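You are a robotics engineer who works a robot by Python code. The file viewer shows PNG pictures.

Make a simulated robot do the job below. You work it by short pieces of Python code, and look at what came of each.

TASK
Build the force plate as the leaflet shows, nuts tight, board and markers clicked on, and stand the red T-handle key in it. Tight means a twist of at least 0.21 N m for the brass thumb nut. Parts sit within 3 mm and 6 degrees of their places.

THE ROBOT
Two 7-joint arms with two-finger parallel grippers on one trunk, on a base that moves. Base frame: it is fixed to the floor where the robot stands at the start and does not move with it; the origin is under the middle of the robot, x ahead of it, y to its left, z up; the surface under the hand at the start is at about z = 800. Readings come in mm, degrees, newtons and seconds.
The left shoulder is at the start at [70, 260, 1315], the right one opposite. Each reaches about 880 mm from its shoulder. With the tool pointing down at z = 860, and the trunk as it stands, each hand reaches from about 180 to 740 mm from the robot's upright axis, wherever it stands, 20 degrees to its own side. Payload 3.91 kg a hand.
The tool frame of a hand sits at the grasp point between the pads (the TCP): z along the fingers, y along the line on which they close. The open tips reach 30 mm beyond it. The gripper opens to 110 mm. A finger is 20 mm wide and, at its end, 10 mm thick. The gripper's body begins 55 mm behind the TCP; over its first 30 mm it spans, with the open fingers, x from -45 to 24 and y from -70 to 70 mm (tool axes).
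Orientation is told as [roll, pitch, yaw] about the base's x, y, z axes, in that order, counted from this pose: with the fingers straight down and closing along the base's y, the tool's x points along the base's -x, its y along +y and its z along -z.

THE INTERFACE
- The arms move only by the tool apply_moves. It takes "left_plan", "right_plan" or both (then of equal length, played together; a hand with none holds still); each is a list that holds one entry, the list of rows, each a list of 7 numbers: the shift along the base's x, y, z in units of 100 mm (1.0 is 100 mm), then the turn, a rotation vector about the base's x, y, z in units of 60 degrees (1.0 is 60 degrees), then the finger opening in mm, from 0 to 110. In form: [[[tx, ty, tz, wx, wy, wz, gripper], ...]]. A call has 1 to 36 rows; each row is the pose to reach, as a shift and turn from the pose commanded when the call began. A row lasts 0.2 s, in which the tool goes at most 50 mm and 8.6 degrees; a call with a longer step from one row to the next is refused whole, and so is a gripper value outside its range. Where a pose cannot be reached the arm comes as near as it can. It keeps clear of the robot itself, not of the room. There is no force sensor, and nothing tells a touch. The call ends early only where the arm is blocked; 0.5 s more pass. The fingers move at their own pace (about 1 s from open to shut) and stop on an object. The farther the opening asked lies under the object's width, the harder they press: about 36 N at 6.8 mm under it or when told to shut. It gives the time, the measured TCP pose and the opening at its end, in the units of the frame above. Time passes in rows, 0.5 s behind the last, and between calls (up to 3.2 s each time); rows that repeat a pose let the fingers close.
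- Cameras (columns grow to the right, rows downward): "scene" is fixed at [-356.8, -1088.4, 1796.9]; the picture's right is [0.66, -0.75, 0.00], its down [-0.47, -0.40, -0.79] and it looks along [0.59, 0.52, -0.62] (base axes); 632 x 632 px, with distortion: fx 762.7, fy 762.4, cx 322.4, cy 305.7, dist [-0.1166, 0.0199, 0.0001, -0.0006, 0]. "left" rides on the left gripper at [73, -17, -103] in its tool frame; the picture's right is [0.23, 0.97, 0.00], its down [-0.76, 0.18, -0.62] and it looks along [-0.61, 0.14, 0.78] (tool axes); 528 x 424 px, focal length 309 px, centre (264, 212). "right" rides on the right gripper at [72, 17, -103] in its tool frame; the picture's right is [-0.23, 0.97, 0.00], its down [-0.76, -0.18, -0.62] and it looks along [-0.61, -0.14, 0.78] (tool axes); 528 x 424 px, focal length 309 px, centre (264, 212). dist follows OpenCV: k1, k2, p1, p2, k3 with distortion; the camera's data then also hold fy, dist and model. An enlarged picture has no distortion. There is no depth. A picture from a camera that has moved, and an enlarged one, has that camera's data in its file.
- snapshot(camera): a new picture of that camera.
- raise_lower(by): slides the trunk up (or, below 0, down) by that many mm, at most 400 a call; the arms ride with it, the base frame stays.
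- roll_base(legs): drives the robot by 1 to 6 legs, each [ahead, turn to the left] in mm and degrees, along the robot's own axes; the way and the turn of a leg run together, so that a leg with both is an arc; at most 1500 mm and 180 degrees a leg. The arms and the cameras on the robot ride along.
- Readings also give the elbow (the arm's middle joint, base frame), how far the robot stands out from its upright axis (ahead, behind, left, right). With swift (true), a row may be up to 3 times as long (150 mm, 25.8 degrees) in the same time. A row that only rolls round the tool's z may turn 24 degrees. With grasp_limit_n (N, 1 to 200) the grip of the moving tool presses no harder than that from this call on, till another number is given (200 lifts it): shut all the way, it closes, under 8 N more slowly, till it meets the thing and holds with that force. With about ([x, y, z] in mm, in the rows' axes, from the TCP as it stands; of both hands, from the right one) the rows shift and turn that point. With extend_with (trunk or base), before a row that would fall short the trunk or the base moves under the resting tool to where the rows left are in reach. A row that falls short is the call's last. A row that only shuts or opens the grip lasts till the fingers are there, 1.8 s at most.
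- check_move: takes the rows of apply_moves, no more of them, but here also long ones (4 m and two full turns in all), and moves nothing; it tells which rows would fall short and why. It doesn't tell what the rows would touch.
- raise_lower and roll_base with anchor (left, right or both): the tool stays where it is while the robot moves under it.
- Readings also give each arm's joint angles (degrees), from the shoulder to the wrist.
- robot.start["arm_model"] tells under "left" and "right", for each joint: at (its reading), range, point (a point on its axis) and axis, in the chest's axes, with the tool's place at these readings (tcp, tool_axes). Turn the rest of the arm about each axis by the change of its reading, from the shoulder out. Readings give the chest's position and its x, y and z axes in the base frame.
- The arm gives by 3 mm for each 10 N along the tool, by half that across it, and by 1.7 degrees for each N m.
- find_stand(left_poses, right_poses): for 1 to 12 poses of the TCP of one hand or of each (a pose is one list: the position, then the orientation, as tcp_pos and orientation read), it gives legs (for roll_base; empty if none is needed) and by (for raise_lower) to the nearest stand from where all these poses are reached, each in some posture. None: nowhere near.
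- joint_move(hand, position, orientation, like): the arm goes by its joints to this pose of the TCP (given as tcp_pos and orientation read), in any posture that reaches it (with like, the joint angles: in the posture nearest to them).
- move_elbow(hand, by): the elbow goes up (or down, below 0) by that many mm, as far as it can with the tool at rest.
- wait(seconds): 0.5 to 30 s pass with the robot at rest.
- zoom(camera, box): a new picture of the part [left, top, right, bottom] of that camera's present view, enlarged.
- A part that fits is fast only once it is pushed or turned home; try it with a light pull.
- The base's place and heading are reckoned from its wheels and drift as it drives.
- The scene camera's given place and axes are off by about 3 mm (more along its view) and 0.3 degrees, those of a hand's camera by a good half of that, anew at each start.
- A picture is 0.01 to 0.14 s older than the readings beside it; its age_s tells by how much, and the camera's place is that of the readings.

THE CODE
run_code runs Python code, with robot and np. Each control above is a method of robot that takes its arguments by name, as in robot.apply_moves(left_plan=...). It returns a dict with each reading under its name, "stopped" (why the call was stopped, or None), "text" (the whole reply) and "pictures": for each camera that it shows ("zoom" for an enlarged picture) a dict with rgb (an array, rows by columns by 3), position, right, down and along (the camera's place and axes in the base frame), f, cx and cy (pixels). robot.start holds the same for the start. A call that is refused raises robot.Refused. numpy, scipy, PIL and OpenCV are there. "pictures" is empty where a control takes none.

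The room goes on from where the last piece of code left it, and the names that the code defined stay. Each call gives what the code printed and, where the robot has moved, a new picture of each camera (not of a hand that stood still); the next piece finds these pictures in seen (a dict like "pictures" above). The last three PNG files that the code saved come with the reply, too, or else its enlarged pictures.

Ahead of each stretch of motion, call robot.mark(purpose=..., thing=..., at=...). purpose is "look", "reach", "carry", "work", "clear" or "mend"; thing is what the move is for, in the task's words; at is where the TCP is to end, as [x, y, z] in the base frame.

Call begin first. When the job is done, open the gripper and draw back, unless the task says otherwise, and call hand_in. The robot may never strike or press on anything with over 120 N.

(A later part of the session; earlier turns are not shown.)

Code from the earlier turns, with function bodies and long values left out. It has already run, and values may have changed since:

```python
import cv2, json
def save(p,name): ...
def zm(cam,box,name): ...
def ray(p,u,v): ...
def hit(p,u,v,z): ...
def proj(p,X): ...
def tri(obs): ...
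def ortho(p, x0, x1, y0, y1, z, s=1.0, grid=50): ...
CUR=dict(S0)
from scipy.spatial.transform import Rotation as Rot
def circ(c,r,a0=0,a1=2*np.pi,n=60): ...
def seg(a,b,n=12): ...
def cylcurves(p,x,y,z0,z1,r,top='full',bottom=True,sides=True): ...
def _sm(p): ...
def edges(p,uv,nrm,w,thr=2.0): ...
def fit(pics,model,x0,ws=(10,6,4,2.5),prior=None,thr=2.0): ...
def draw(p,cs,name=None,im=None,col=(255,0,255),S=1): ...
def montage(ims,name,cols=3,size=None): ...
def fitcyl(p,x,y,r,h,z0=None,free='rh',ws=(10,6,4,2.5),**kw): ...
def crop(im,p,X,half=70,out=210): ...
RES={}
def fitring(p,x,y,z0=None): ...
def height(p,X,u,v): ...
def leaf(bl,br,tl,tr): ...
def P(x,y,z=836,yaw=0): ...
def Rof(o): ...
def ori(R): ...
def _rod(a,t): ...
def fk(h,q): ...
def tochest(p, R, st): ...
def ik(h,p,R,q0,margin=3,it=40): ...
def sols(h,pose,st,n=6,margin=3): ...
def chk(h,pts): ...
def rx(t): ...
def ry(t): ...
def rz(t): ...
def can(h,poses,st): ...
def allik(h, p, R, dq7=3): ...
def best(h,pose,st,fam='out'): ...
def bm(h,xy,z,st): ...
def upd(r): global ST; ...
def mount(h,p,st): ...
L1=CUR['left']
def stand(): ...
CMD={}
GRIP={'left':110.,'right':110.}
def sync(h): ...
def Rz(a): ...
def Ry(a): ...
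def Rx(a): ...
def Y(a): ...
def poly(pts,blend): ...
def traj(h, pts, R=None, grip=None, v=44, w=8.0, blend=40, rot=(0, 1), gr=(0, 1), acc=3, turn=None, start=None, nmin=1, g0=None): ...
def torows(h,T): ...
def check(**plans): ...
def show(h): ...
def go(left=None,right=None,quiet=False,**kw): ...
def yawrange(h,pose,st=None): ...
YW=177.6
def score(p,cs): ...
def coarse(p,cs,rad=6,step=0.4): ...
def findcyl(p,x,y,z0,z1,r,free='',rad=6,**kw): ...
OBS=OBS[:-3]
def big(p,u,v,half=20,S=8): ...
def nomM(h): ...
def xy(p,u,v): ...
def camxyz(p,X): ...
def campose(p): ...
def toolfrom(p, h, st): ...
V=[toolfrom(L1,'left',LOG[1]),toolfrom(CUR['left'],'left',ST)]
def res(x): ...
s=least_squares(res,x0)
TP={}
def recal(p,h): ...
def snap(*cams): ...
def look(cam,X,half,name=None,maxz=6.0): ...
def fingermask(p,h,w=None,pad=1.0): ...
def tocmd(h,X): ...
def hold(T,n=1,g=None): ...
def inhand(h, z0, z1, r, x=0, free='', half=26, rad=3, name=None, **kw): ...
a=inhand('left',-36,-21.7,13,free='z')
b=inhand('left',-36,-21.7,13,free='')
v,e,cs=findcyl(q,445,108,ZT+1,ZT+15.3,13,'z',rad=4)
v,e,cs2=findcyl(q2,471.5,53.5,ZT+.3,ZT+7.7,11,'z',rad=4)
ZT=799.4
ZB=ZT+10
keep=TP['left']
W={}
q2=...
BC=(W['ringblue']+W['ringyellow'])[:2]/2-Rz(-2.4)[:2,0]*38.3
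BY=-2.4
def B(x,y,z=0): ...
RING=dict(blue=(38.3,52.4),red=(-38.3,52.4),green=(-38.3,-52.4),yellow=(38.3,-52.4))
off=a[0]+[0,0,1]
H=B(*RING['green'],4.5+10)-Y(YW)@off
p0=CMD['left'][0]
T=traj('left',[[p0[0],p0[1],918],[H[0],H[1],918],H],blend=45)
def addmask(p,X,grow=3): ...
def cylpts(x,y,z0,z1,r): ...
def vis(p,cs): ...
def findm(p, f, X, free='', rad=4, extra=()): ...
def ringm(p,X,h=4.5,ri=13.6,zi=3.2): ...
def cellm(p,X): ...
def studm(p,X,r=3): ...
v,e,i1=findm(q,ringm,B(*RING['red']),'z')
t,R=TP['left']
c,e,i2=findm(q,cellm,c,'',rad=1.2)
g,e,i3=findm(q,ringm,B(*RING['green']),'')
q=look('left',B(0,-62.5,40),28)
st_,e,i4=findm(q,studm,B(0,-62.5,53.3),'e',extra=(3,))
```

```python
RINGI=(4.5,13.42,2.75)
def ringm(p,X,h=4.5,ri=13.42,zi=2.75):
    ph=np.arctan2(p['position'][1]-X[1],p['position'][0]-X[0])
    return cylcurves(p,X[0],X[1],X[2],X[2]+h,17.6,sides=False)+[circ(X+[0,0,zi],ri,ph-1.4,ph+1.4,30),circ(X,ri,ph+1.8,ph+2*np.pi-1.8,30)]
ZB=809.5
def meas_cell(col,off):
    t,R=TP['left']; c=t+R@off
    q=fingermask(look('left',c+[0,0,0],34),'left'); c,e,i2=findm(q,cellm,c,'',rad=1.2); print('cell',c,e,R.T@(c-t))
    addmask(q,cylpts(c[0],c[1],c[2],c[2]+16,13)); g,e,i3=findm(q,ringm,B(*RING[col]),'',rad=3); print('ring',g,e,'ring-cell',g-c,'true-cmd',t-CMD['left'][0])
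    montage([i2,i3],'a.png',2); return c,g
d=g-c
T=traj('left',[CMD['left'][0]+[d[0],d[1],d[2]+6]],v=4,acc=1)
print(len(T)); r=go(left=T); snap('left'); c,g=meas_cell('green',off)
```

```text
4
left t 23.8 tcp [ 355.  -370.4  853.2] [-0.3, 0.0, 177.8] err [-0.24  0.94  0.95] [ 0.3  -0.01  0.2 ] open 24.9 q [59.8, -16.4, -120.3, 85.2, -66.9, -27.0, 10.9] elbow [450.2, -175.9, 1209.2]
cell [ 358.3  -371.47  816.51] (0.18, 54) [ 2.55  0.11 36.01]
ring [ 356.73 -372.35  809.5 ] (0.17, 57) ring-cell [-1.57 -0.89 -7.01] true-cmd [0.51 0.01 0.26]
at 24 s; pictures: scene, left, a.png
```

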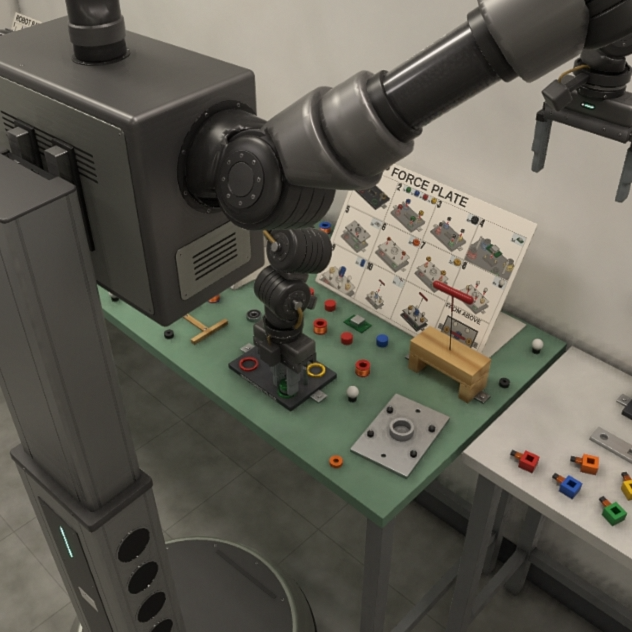

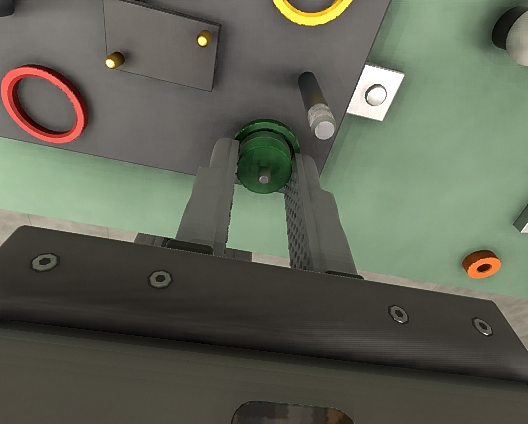

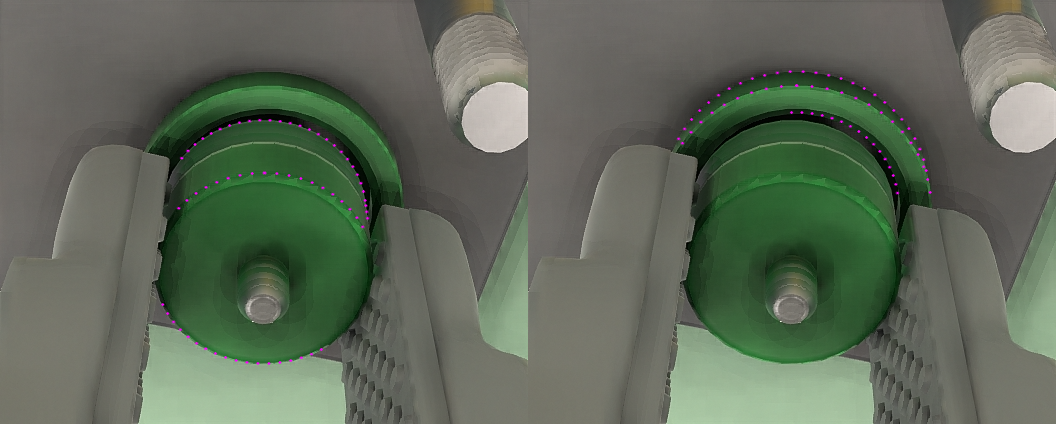

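```python
d=g-c; p0=CMD['left'][0]
T=traj('left',[p0+[d[0],d[1],-2.2],p0+[d[0],d[1],d[2]-0.3]],v=2.5,acc=0,blend=1)
r=go(left=T); snap('left'); c,g=meas_cell('green',off)
```

```text
left t 24.8 tcp [ 352.6 -372.   846.7] [-0.2, 0.0, 177.8] err [-1.07  0.23  1.76] [ 0.2  -0.01  0.2 ] open 24.9 q [57.1, -15.4, -117.4, 83.7, -69.0, -29.5, 8.3] elbow [441.5, -173.1, 1188.9]
cell [ 355.55 -372.23  810.59] (0.37, 54) [ 2.52  0.15 36.01]
ring [ 355.59 -372.13  809.5 ] (0.15, 44) ring-cell [ 0.03  0.1  -1.09] true-cmd [-0.65  0.17  1.65]
at 25 s; pictures: scene, left, a.png
```

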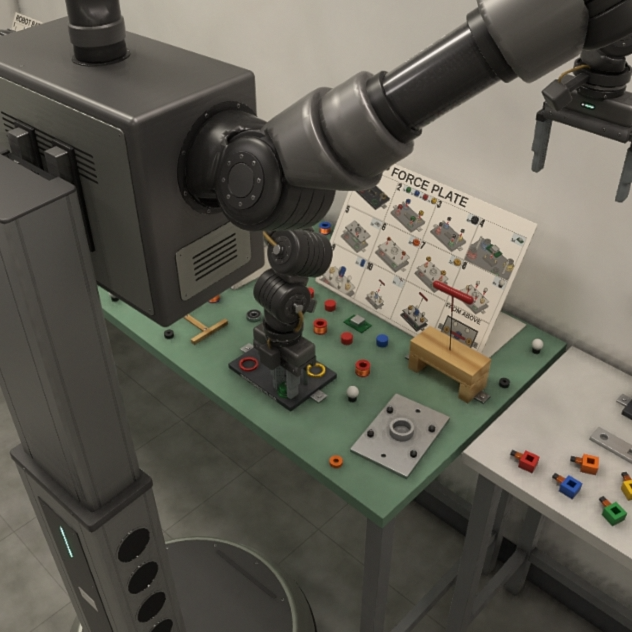

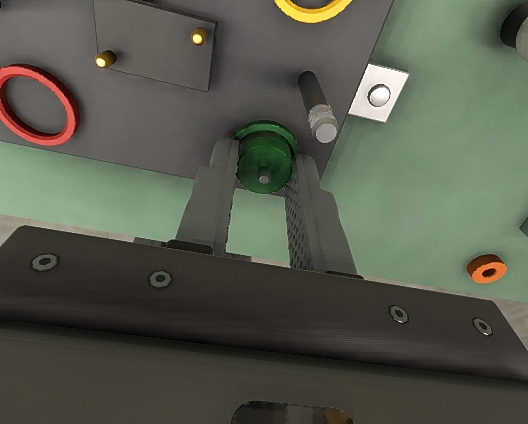

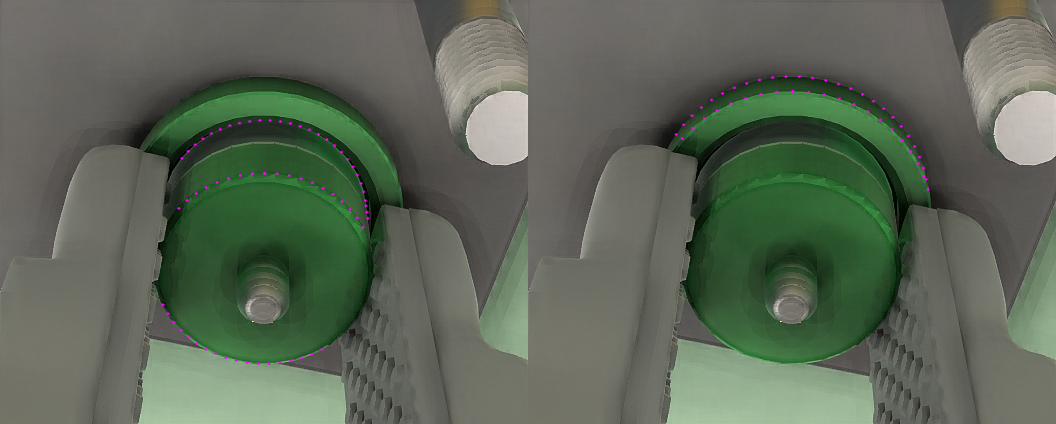

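```python
def traj(h,pts,R=None,grip=None,v=46,w=8.2,blend=40,rot=(0,1),gr=(0,1),turn=0.,start=None,g0=None,v0=10,v1=4,k0=0.9,k1=0.6):
    # speed (mm a row) grows from v0 at the start and falls to v1 at the end
    p0,Rs=(start or CMD[h])[:2]
    if g0 is None: g0=start[2] if start is not None and len(start)>2 else GRIP[h]
    grip=g0 if grip is None else grip; R=Rs if R is None else R
    out,s,sw=poly([p0]+list(pts),blend); L=s[-1]
    rv=Rot.from_matrix(Rz(-turn)@R@Rs.T).as_rotvec()
    u=np.linspace(0,1,2001); PP=np.stack([np.interp(u*L,s,out[:,k]) for k in range(3)],1) if L>1e-6 else np.tile(p0,(2001,1))
    fr=np.clip((u-rot[0])/(rot[1]-rot[0]),0,1)
    RR=Rot.from_rotvec(np.outer(fr,[0,0,np.radians(turn)]))*Rot.from_rotvec(np.outer(fr,rv))
    da=np.degrees((RR[1:]*RR[:-1].inv()).magnitude()); um=(u[1:]+u[:-1])/2
    vv=np.minimum(v,np.minimum(v0+k0*um*L,v1+k1*(1-um)*L))
    c=np.r_[0,np.cumsum(np.maximum(np.maximum(np.linalg.norm(np.diff(PP,axis=0),axis=1)/vv,da/w),1e-9))]; n=max(1,int(np.ceil(c[-1])))
    res=[]
    for x in np.interp(np.arange(1,n+1)/n*c[-1],c,u):
        f=np.clip((x-rot[0])/(rot[1]-rot[0]),0,1); g=g0+(grip-g0)*np.clip((x-gr[0])/(gr[1]-gr[0]),0,1)
        res.append((np.array([np.interp(x,u,PP[:,k]) for k in range(3)]),Rz(turn*f)@Rot.from_rotvec(rv*f).as_matrix()@Rs,float(g)))
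    return res
def grip(h,g,start=None):
    p,R=(start or CMD[h])[:2]; return [(p.copy(),R.copy(),float(g))]
def up(p,z): return np.array([p[0],p[1],z],float)
def mark(purpose,thing,at): robot.mark(purpose=purpose,thing=thing,at=[round(float(x),1) for x in at])
ZB=810.3
mark('clear','green load cell',CMD['left'][0]); go(left=grip('left',38),quiet=True)
G=np.array([445.1,108.4,ZT+37.2]); p0=CMD['left'][0]
T=traj('left',[up(p0,915),up(G,905),G],blend=40); T=hold(T,1,20)
print(len(T),check(left=T))
mark('reach','red load cell',G); r=go(left=T); snap('left')
t,R=TP['left']; q=fingermask(look('left',t-[0,0,32],28),'left'); c,e,i2=findm(q,cellm,t-[0,0,37],'z',rad=3); off=R.T@(c-t); print(c,e,off,t-CMD['left'][0])
ims=[i2]
for k in('yellow',):
    q=look('left',up(W[k],808),26); v,e,i=findm(q,cellm,up(W[k],ZT),'',rad=4); print(k,v,e); ims.append(i)
ims.append(look('scene',B(0,0,10),80)['rgb']); montage(ims,'a.png',3)
```

```text
18 every row is in reach
left t 30.4 tcp [443.8 110.3 836.8] [-0.2, 0.0, 177.8] err [-1.3  1.9  0.2] [ 0.2  -0.01  0.2 ] open 24.8 q [64.9, 53.2, -121.6, 96.1, -39.1, -19.7, -54.9] elbow [361.6, 245.1, 1280.5]
[445.81 110.2  799.2 ] (0.18, 46) [ 1.64  0.09 38.13] [-0.94  1.88  0.73]
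yellow [356.75  45.94 799.4 ] (0.31, 10)
at 30 s; pictures: scene, left, a.png
```

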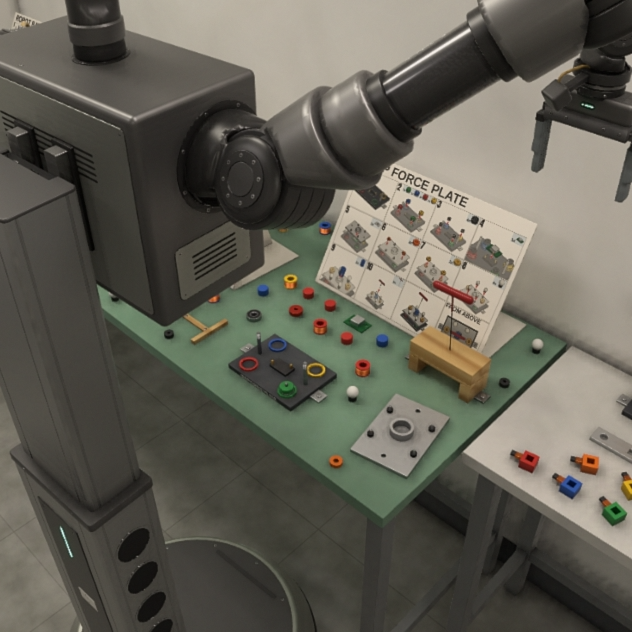

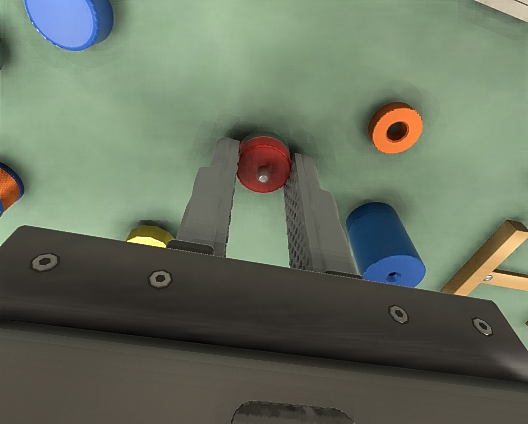

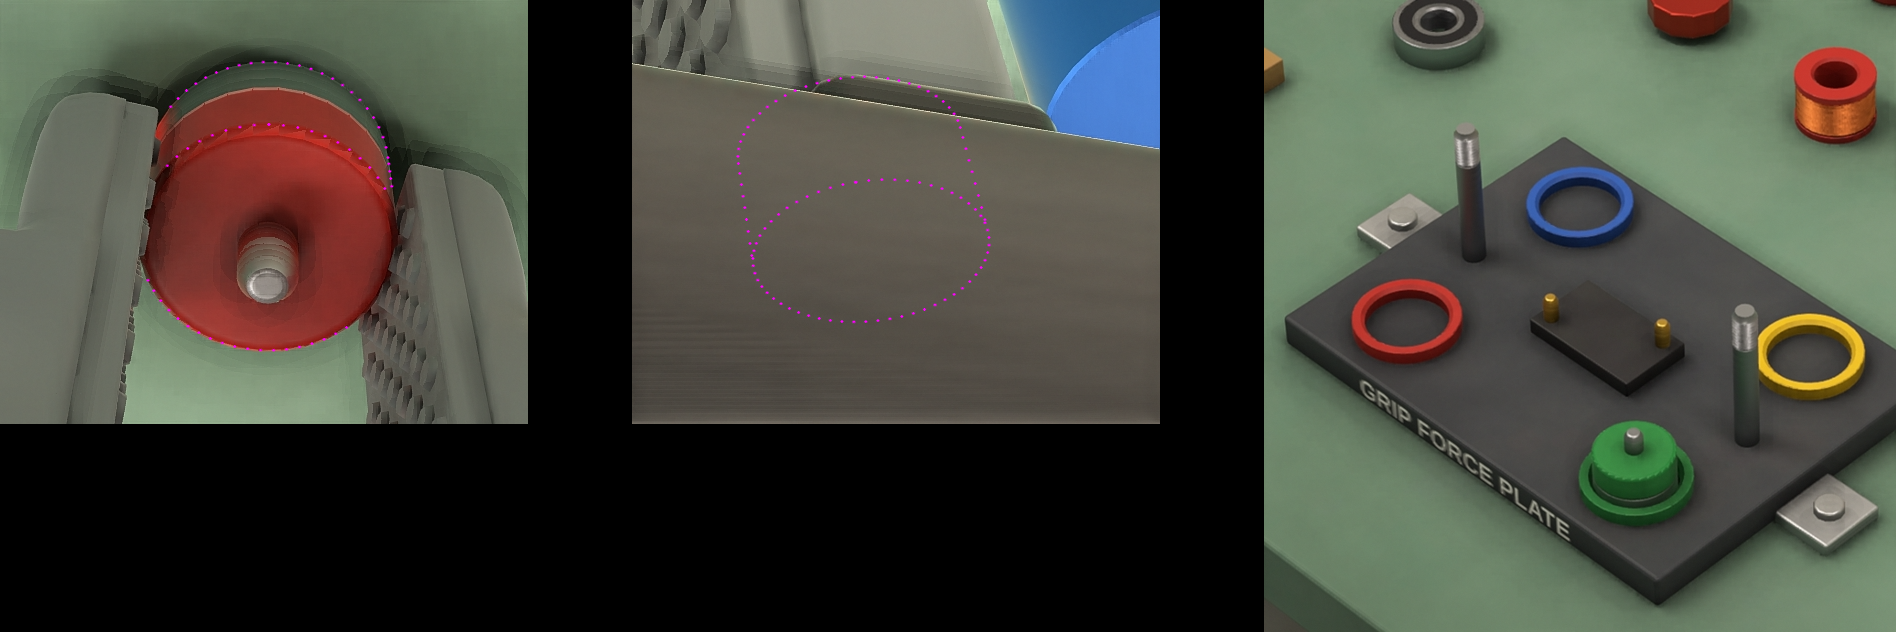

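```python
BC=np.array([396.6,-322.0])
def carry_cell(col,z=908,via=()):
    H=B(*RING[col],4.5+5)-Y(YW)@off; p0=CMD['left'][0]
    T=traj('left',[up(p0,z),*via,up(H,z),H],blend=40); print(len(T),check(left=T))
    mark('carry',col+' load cell',H-[0,0,9.5]); go(left=T); snap('left'); return meas_cell(col,off)
c,g=carry_cell('red')
```

```text
14 every row is in reach
left t 33.8 tcp [ 359.4 -266.3  857.9] [-0.2, 0.0, 177.8] err [ 0.51  1.58 -0.03] [ 0.2  -0.01  0.2 ] open 24.8 q [62.1, -1.2, -121.5, 102.5, -66.0, -33.7, 11.3] elbow [474.5, -75.8, 1209.3]
cell [ 360.9  -265.95  820.37] (0.13, 55) [ 1.66  0.05 38.13]
ring [ 360.33 -268.35  810.3 ] (0.31, 56) ring-cell [ -0.57  -2.4  -10.07] true-cmd [0.35 1.98 0.57]
at 34 s; pictures: scene, left, a.png
```

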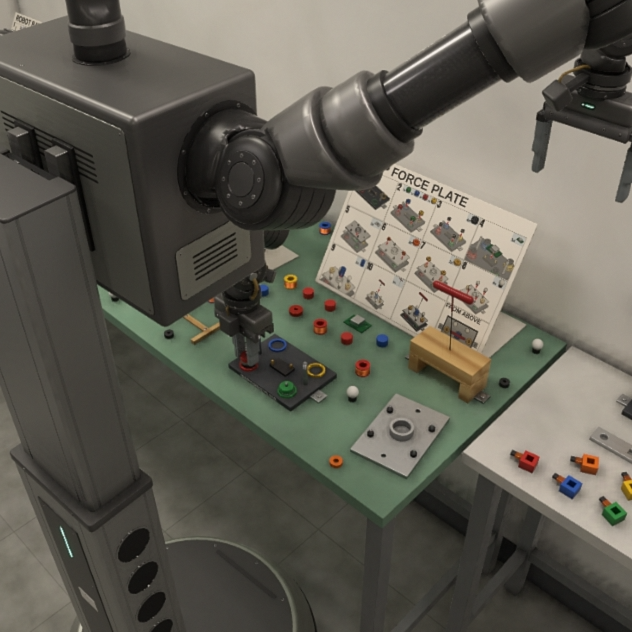

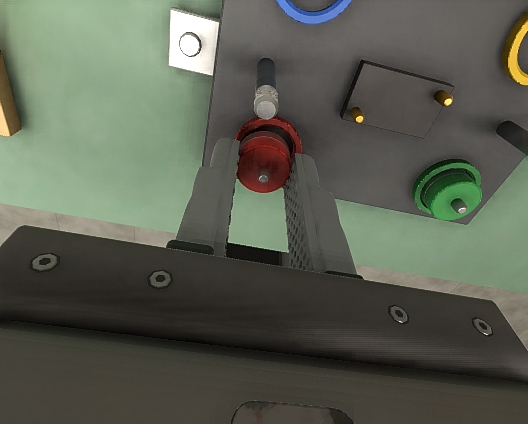

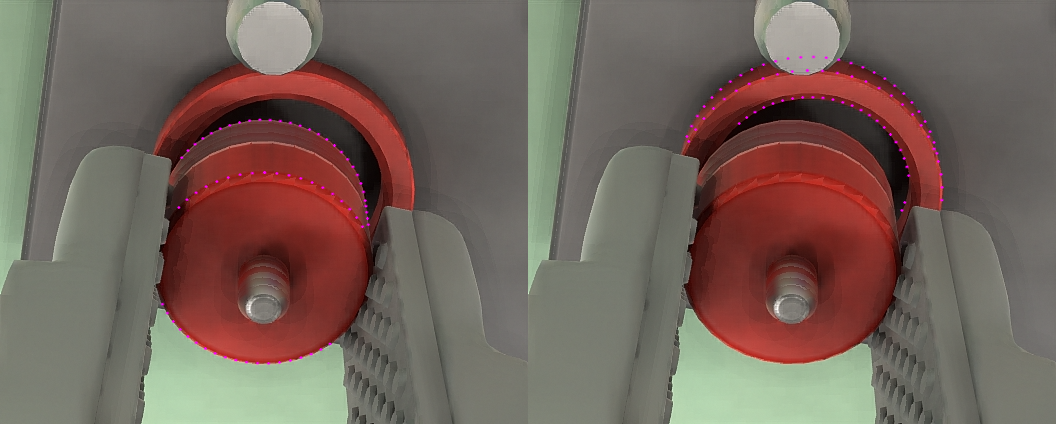

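```python
d=g-c; p0=CMD['left'][0]
T=traj('left',[p0+[d[0],d[1],d[2]+5.5]],v=3); print(len(T))
r=go(left=T); snap('left'); c,g=meas_cell('red',off)
```

```text
2
left t 34.5 tcp [ 359.  -270.   853.1] [-0.2, 0.0, 177.8] err [ 0.68  0.28 -0.26] [ 0.2  -0.01  0.2 ] open 24.8 q [61.6, -1.6, -121.6, 101.2, -65.5, -33.6, 10.6] elbow [476.2, -78.1, 1204.3]
cell [ 360.52 -269.16  815.38] (0.12, 55) [ 1.67  0.05 38.13]
ring [ 360.45 -268.6   810.3 ] (0.38, 51) ring-cell [-0.07  0.56 -5.08] true-cmd [0.53 1.17 0.16]
at 35 s; pictures: scene, left, a.png
```

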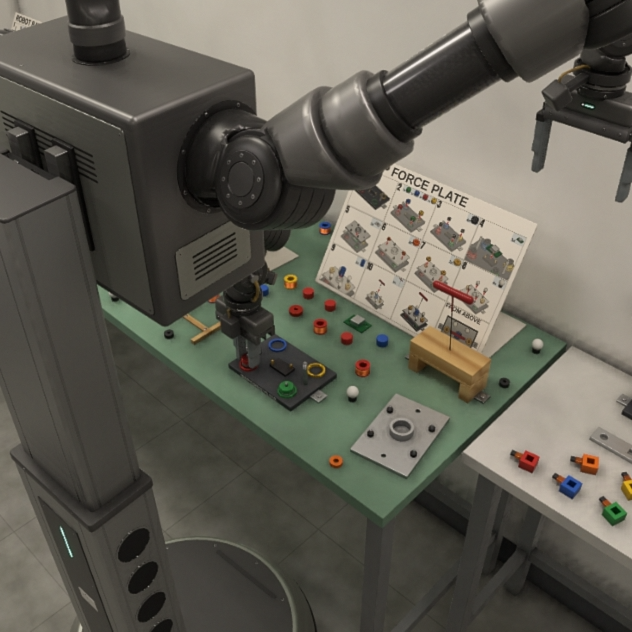

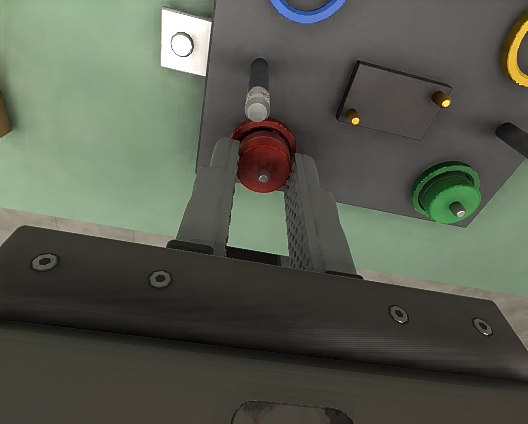

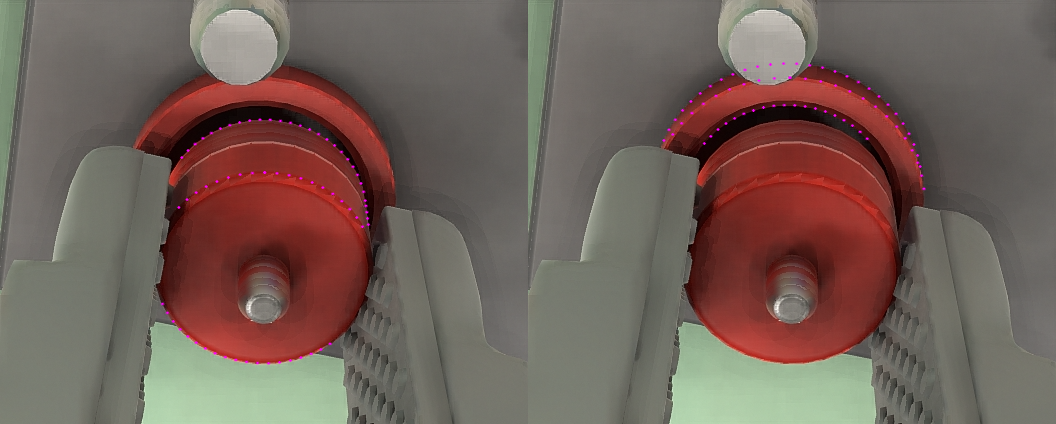

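```python
def seat(h,d,extra=0.6,v=3.5,first=1.5):
    p0=CMD[h][0]; T=traj(h,[p0+[d[0],d[1],-first],p0+[d[0],d[1],d[2]-extra]],v=v,v0=v,v1=v,blend=1); return go(**{h:T})
def pick_cell(col,G,zc=905):
    p0=CMD['left'][0]; T=traj('left',[up(p0,zc+8),up(G,zc),G],blend=40,grip=42,gr=(0.3,0.6)); T=hold(T,1,20)
    print(len(T),check(left=T)); mark('reach',col+' load cell',G); go(left=T); snap('left')
    t,R=TP['left']; q=fingermask(look('left',t-[0,0,32],28),'left'); c,e,i2=findm(q,cellm,t-[0,0,37],'z',rad=4); off=R.T@(c-t); print(c,e,off,t-CMD['left'][0])
    montage([i2,look('scene',B(0,0,10),80)['rgb']],'a.png',2); return off
seat('left',(g-c)*[1,.7,1],first=0.5); snap('left'); c,g=meas_cell('red',off)
if abs((g-c)[2])<1.2:
    mark('clear','red load cell',CMD['left'][0]); go(left=grip('left',38),quiet=True)
    off=pick_cell('yellow',np.array([356.3,41.0,ZT+36.7]))
```

```text
left t 35.2 tcp [ 359. -269.  848.] [-0.3, 0.0, 177.8] err [0.75 0.89 0.32] [ 0.3  -0.01  0.2 ] open 24.8 q [61.0, -1.7, -121.8, 100.3, -65.1, -33.8, 9.8] elbow [471.5, -83.6, 1203.2]
cell [ 360.54 -269.13  810.46] (0.43, 41) [ 1.71  0.04 38.13]
ring [ 362.15 -268.52  810.3 ] (0.46, 31) ring-cell [ 1.61  0.61 -0.16] true-cmd [0.58 0.77 0.92]
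14 every row is in reach
left t 40.1 tcp [355.9  41.4 835.3] [0.1, 0.1, 177.8] err [-0.4  0.4 -0.8] [-0.1 -0.1  0.2] open 24.9 q [59.8, 51.1, -124.9, 111.8, -37.1, -36.6, -44.5] elbow [358.7, 234.4, 1252.2]
[356.51  41.41 799.28] (0.26, 53) [ 0.22  0.08 36.44] [-0.04  0.52 -0.38]
at 40 s; pictures: scene, left, a.png
```

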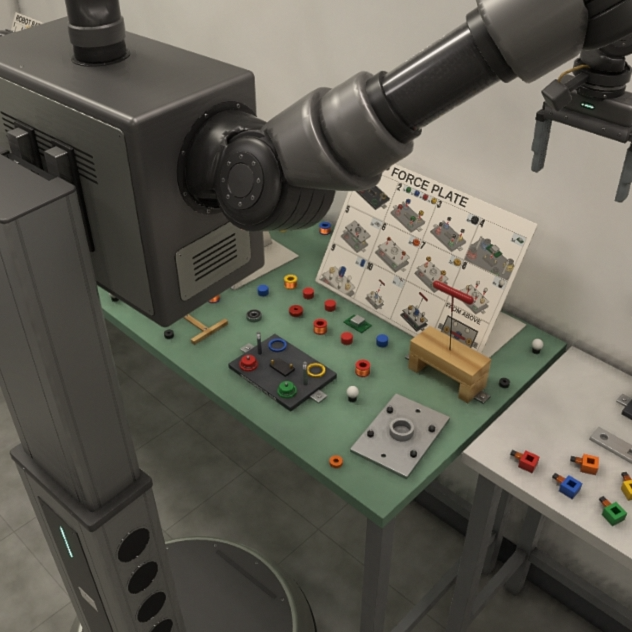

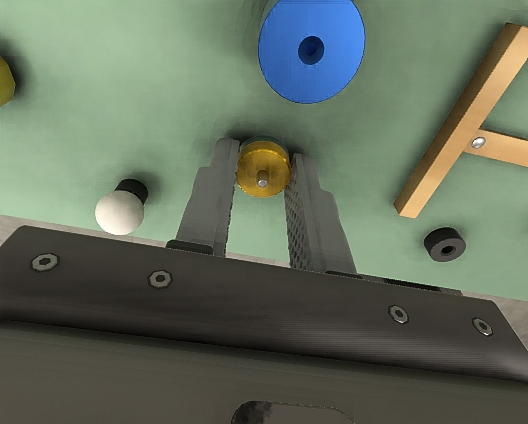

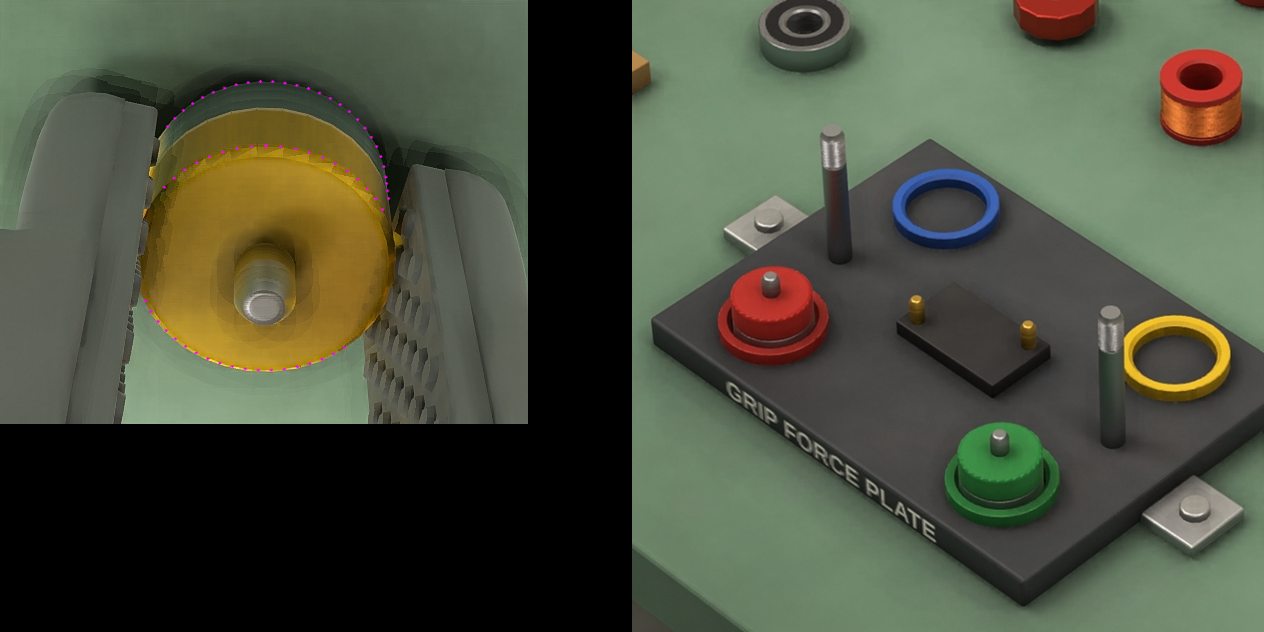

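```python
def padm(p,X,r=10,h=10): return cylcurves(p,X[0],X[1],X[2]+.3,X[2]+h-.3,r)
def bluem(p,X,r=15,h=42): return cylcurves(p,X[0],X[1],X[2]+.5,X[2]+h-.3,r)
def sph(p,c,r,n=50):
    d=np.array(c)-p['position']; L=np.linalg.norm(d); d=d/L; a=np.cross(d,[0,1,0.01]); a/=np.linalg.norm(a); b=np.cross(d,a); t=np.linspace(0,2*np.pi,n)[:,None]
    return np.array(c)-d*r*r/L+r*np.sqrt(1-r*r/L/L)*(a*np.cos(t)+b*np.sin(t))
def markm(p,X,rb=11,zc=21.5,rs=7.5):
    ph=np.arctan2(p['position'][1]-X[1],p['position'][0]-X[0])
    return [sph(p,X+[0,0,zc],rb),circ(X+[0,0,.3],rs,ph-1.4,ph+1.4,20)]
ims=[]
X=up(W['pad1'],ZT); q=look('left',X+[0,0,5],22); v,e,i=findm(q,padm,X,'e',extra=(10,10)); print('pad1',v,e); W['pad1']=v[:3]; ims.append(i)
X=up(hit(CUR['left'],120,211,ZT+21.5),ZT); q=look('left',X+[0,0,15],28); v,e,i=findm(q,markm,X,'e',extra=(11,21.5,7.5)); print('m1',v,e); W['m1']=v[:3]; ims.append(i)
X=up(hit(CUR['left'],311,50,ZT+42),ZT); q=look('left',X+[0,0,42],22); v,e,i=findm(q,lambda p,X,r,r2:[circ(X+[0,0,41.8],r),circ(X+[0,0,42],r2)],X,'e',extra=(15,3.7)); print('cyl',v,e); W['cyl']=v[:3]; ims.append(i)
montage(ims,'b.png',3)
c,g=carry_cell('yellow',z=918)
```

```text
pad1 [322.55 -76.46 799.4   10.05  10.06] (0.13, 92)
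m1 [326.1  105.9  799.4   10.78  21.63   7.77] (0.16, 54)
cyl [415.21  38.57 799.4   15.08   3.71] (0.1, 100)
16 every row is in reach
left t 44.0 tcp [ 431.2 -374.8  857.3] [0.1, 0.1, 177.8] err [-1.25  1.07  1.06] [-0.1 -0.1  0.2] open 24.9 q [63.7, -14.9, -117.8, 75.3, -63.8, -19.6, -1.0] elbow [461.8, -168.1, 1230.4]
cell [ 431.4  -373.98  821.06] (0.37, 55) [ 0.19  0.07 36.44]
ring [ 432.01 -374.16  810.3 ] (0.18, 65) ring-cell [  0.61  -0.18 -10.76] true-cmd [-1.27  1.98  1.26]
at 44 s; pictures: scene, left, b.png, a.png
```

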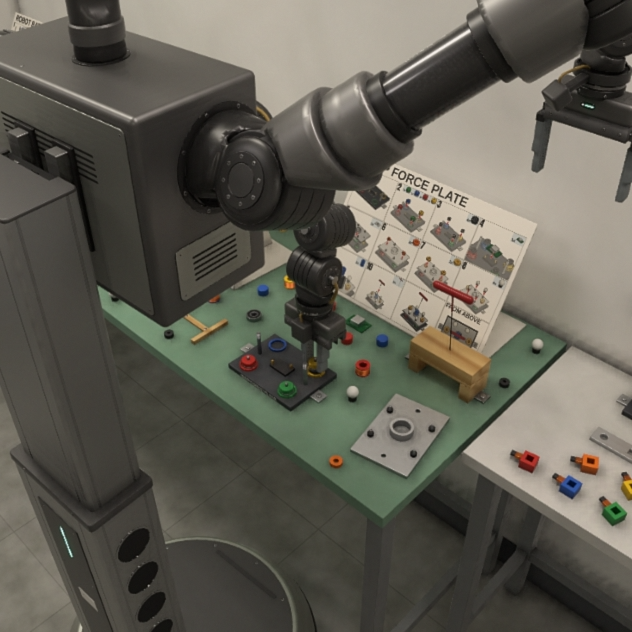

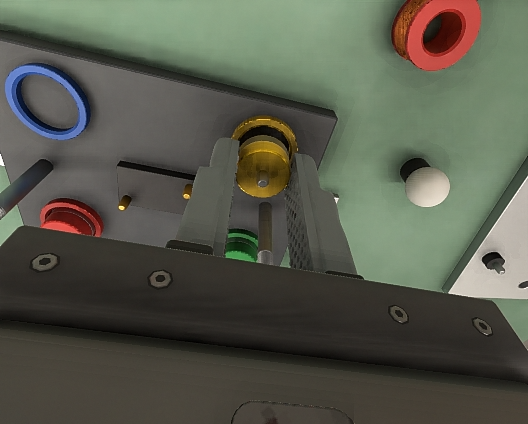

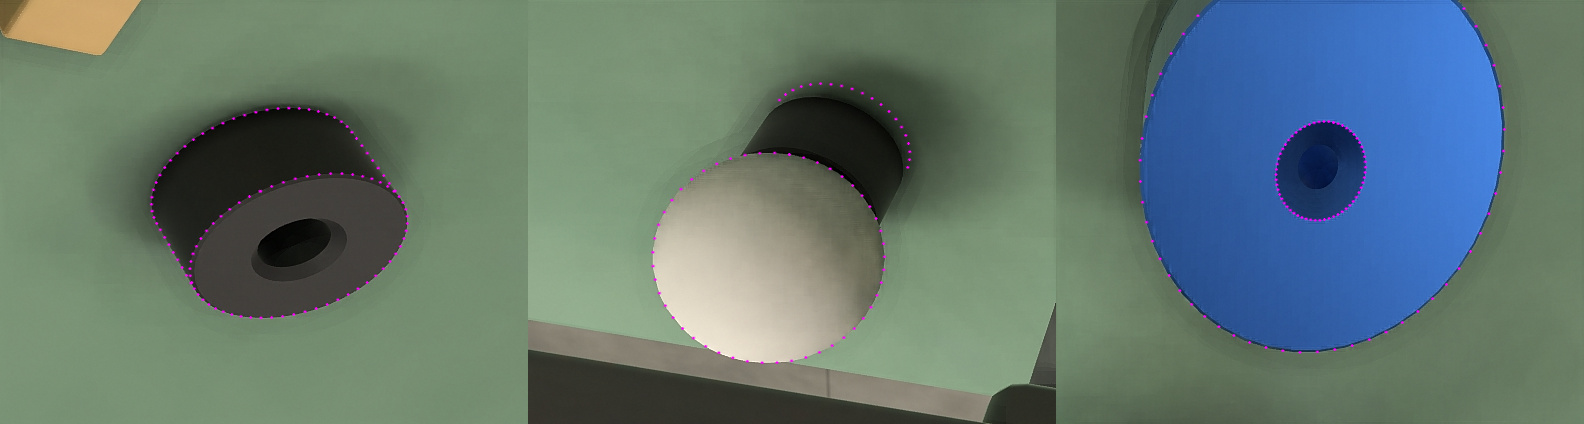

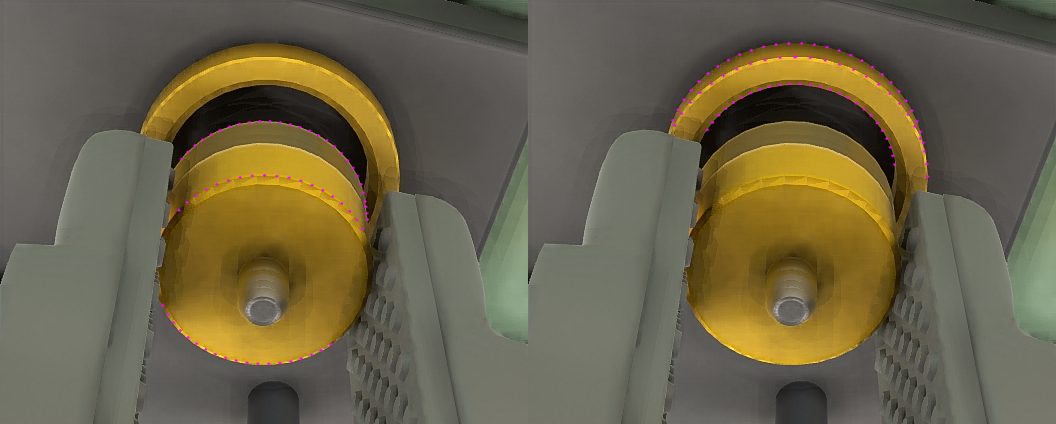

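```python
q=look('left',B(*RING['blue']),28); v,e,i1=findm(q,ringm,B(*RING['blue']),'z'); print('blue ring',v,e,B(*RING['blue']))
X=up(hit(CUR['left'],427,187,ZT+21.5),ZT); q=look('left',X+[0,0,15],28); v,e,i=findm(q,markm,X,'e',extra=(10.9,21.5,7.0)); print('m2',v,e); W['m2']=v[:3]; montage([i1,i],'b.png',2)
seat('left',(g-c),extra=0.3); snap('left'); c,g=meas_cell('yellow',off)
if abs((g-c)[2])<1.2:
    mark('clear','yellow load cell',CMD['left'][0]); go(left=grip('left',38),quiet=True)
    off=pick_cell('blue',np.array([473.6,235.3,ZT+37]))
```

```text
blue ring [ 436.41 -269.34  810.15] (0.22, 108) [ 437.06 -271.25  810.3 ]
m2 [ 429.72 -465.96  799.4    10.95   19.02    7.98] (0.13, 69)
left t 45.1 tcp [ 432.  -375.5  846.8] [0.2, 0.0, 177.9] err [-1.07  0.55  1.62] [-0.2   0.01  0.3 ] open 24.9 q [61.1, -14.6, -116.0, 72.2, -64.3, -21.2, -4.6] elbow [457.9, -165.1, 1213.1]
cell [ 432.25 -375.68  811.01] (0.47, 49) [ 0.02  0.08 36.44]
ring [ 433.21 -375.34  810.3 ] (0.21, 16) ring-cell [ 0.95  0.34 -0.71] true-cmd [-0.82  0.48  2.26]
21 every row is in reach
left t 51.3 tcp [472.5 234.7 836.4] [0.2, 0.0, 177.8] err [-1.1 -0.6  0. ] [-0.2   0.01  0.2 ] open 25.2 q [65.3, 58.5, -121.7, 77.1, -35.8, -2.1, -71.5] elbow [340.5, 264.7, 1292.6]
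[473.7  234.42 799.32] (0.28, 49) [-0.05  0.04 36.64] [ 0.14 -0.79 -0.44]
at 51 s; pictures: scene, left, b.png, a.png
```

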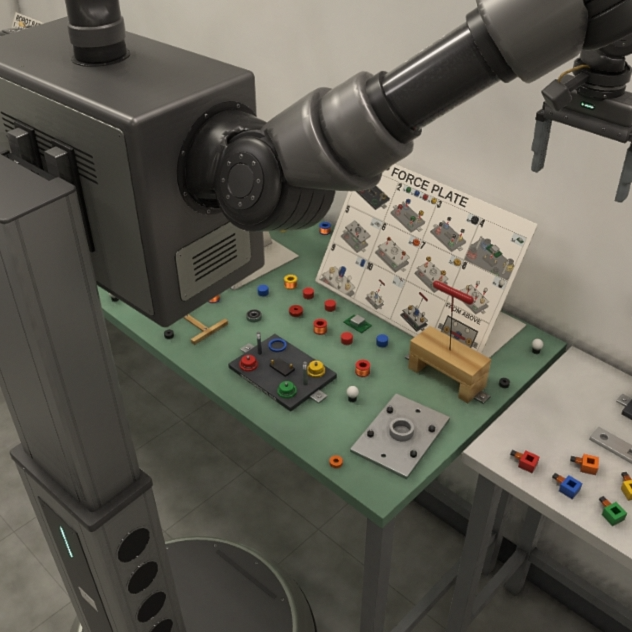

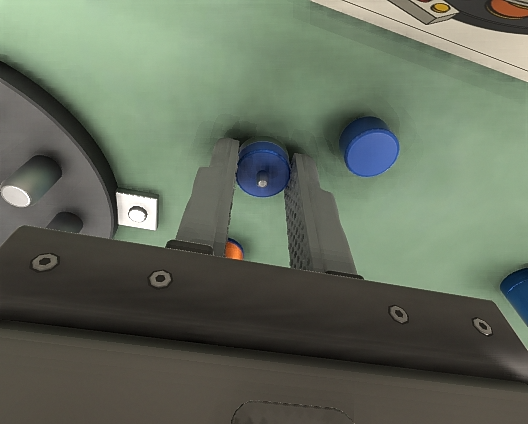

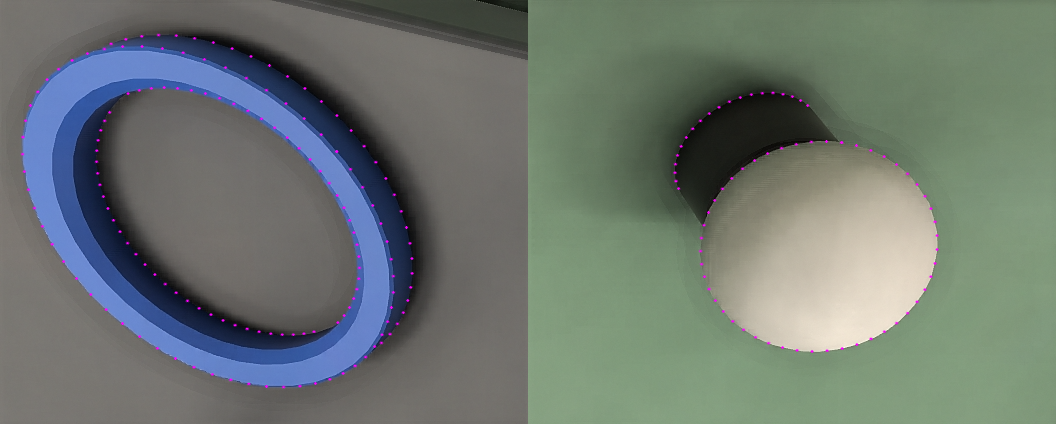

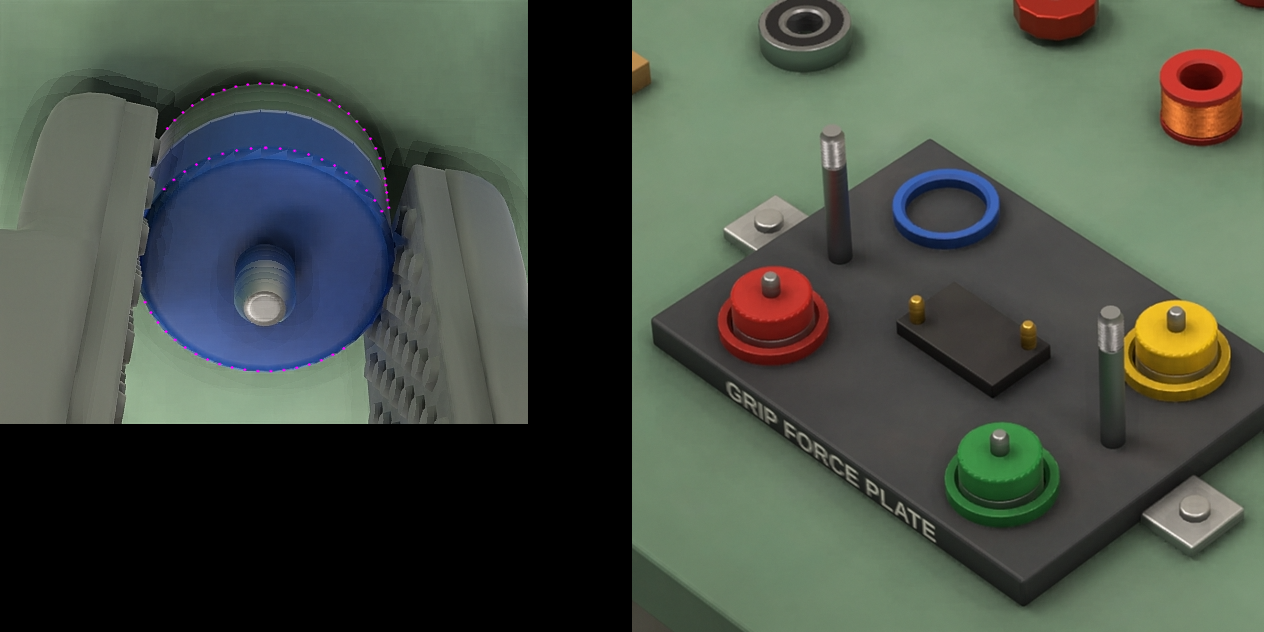

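```python
BC=np.array([396.4,-321.5])
c,g=carry_cell('blue',z=900)
```

```text
17 every row is in reach
left t 55.1 tcp [ 436.6 -273.   858.5] [0.1, 0.0, 177.8] err [-0.32 -2.29  2.06] [-0.1  0.   0.2] open 25.2 q [63.5, 1.7, -115.0, 91.0, -64.4, -27.0, -3.9] elbow [482.3, -60.3, 1220.0]
cell [ 436.44 -272.06  821.47] (0.38, 54) [-0.08  0.01 36.64]
ring [ 435.14 -271.6   810.3 ] (0.24, 52) ring-cell [ -1.3    0.46 -11.17] true-cmd [-0.41 -1.3   1.67]
at 55 s; pictures: scene, left, a.png
```

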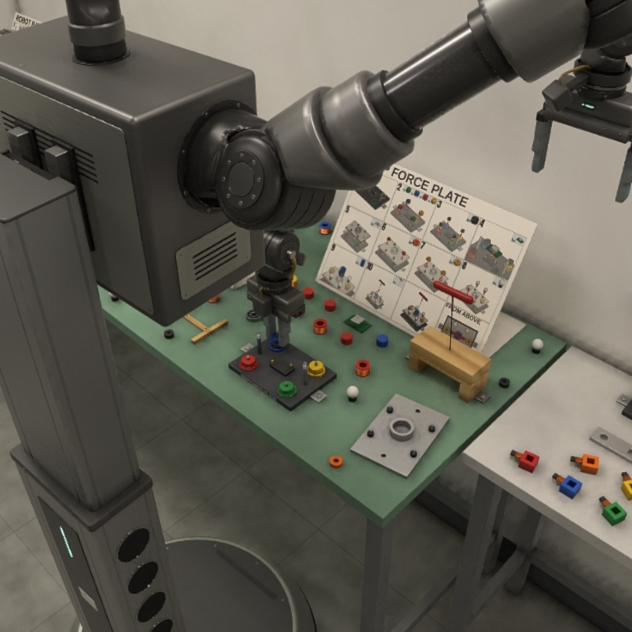

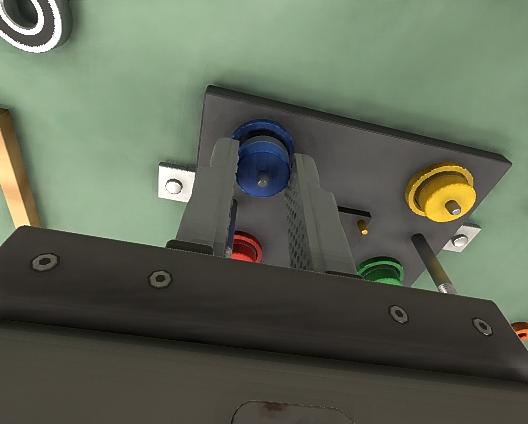

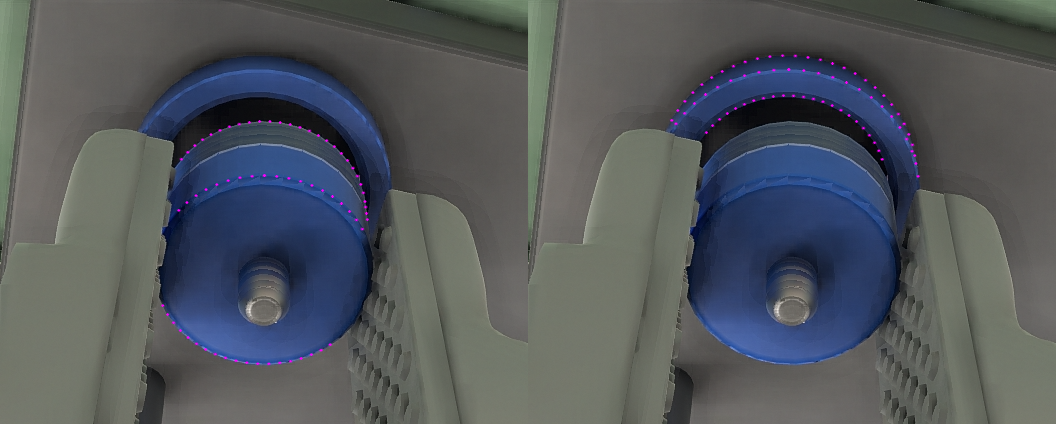

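```python
seat('left',(g-c)+[0,-0.3,0],extra=-0.3); snap('left'); c,g=meas_cell('blue',off)
def pick_pad(h,G,pts,R=None,open_=34,**kw):
    T=traj(h,pts+[G],R=R,blend=40,grip=open_,gr=(0.3,0.6),**kw); T=hold(T,1,15)
    ch=check(**{h:T[-36:]}); print(len(T),ch)
    if 'short' in ch: return None
    mark('reach','black pad',G); go(**{h:T}); snap(h); return inpad(h)
def inpad(h):
    t,R=TP[h]; q=fingermask(look(h,t-[0,0,29],24),h); c,e,i2=findm(q,padtop,t-[0,0,33],'z',rad=4); off=R.T@(c-t); print(c,e,off,t-CMD[h][0])
    montage([i2,look('scene',B(0,0,10),80)['rgb']],'a.png',2); return off
def padtop(p,X): return cylcurves(p,X[0],X[1],X[2]+.3,X[2]+9.7,10.03)+[circ(X+[0,0,10],4.5,n=40)]
if abs((g-c)[2])<1.3:
    mark('clear','blue load cell',CMD['left'][0]); go(left=grip('left',38),quiet=True)
    G=up(W['pad1'],ZT+33); p0=CMD['left'][0]
    off=pick_pad('left',G,[up(p0,895),[420,-190,895],up(G,880)])
```

```text
left t 56.1 tcp [ 435.4 -270.9  847.4] [0.1, 0.2, 177.9] err [-0.22 -0.36  1.82] [-0.11 -0.2   0.3 ] open 25.2 q [62.4, 1.6, -115.6, 89.6, -63.2, -27.7, -5.2] elbow [479.4, -59.5, 1214.1]
cell [ 435.74 -271.72  811.26] (0.33, 47) [-0.24  0.16 36.64]
ring [ 435.91 -271.9   810.3 ] (0.13, 36) ring-cell [ 0.17 -0.18 -0.96] true-cmd [ 0.29 -0.99  2.32]
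11 every row is in reach
left t 59.8 tcp [323.5 -73.9 832.2] [0.1, -0.1, 177.8] err [ 0.95  2.56 -0.2 ] [-0.1  0.1  0.2] open 18.4 q [55.5, 32.7, -123.1, 115.7, -50.4, -47.2, -18.6] elbow [410.9, 139.7, 1200.6]
[323.   -74.36 798.45] (0.41, 82) [ 0.11  0.13 34.3 ] [0.39 2.26 0.34]
at 60 s; pictures: scene, left, a.png
```

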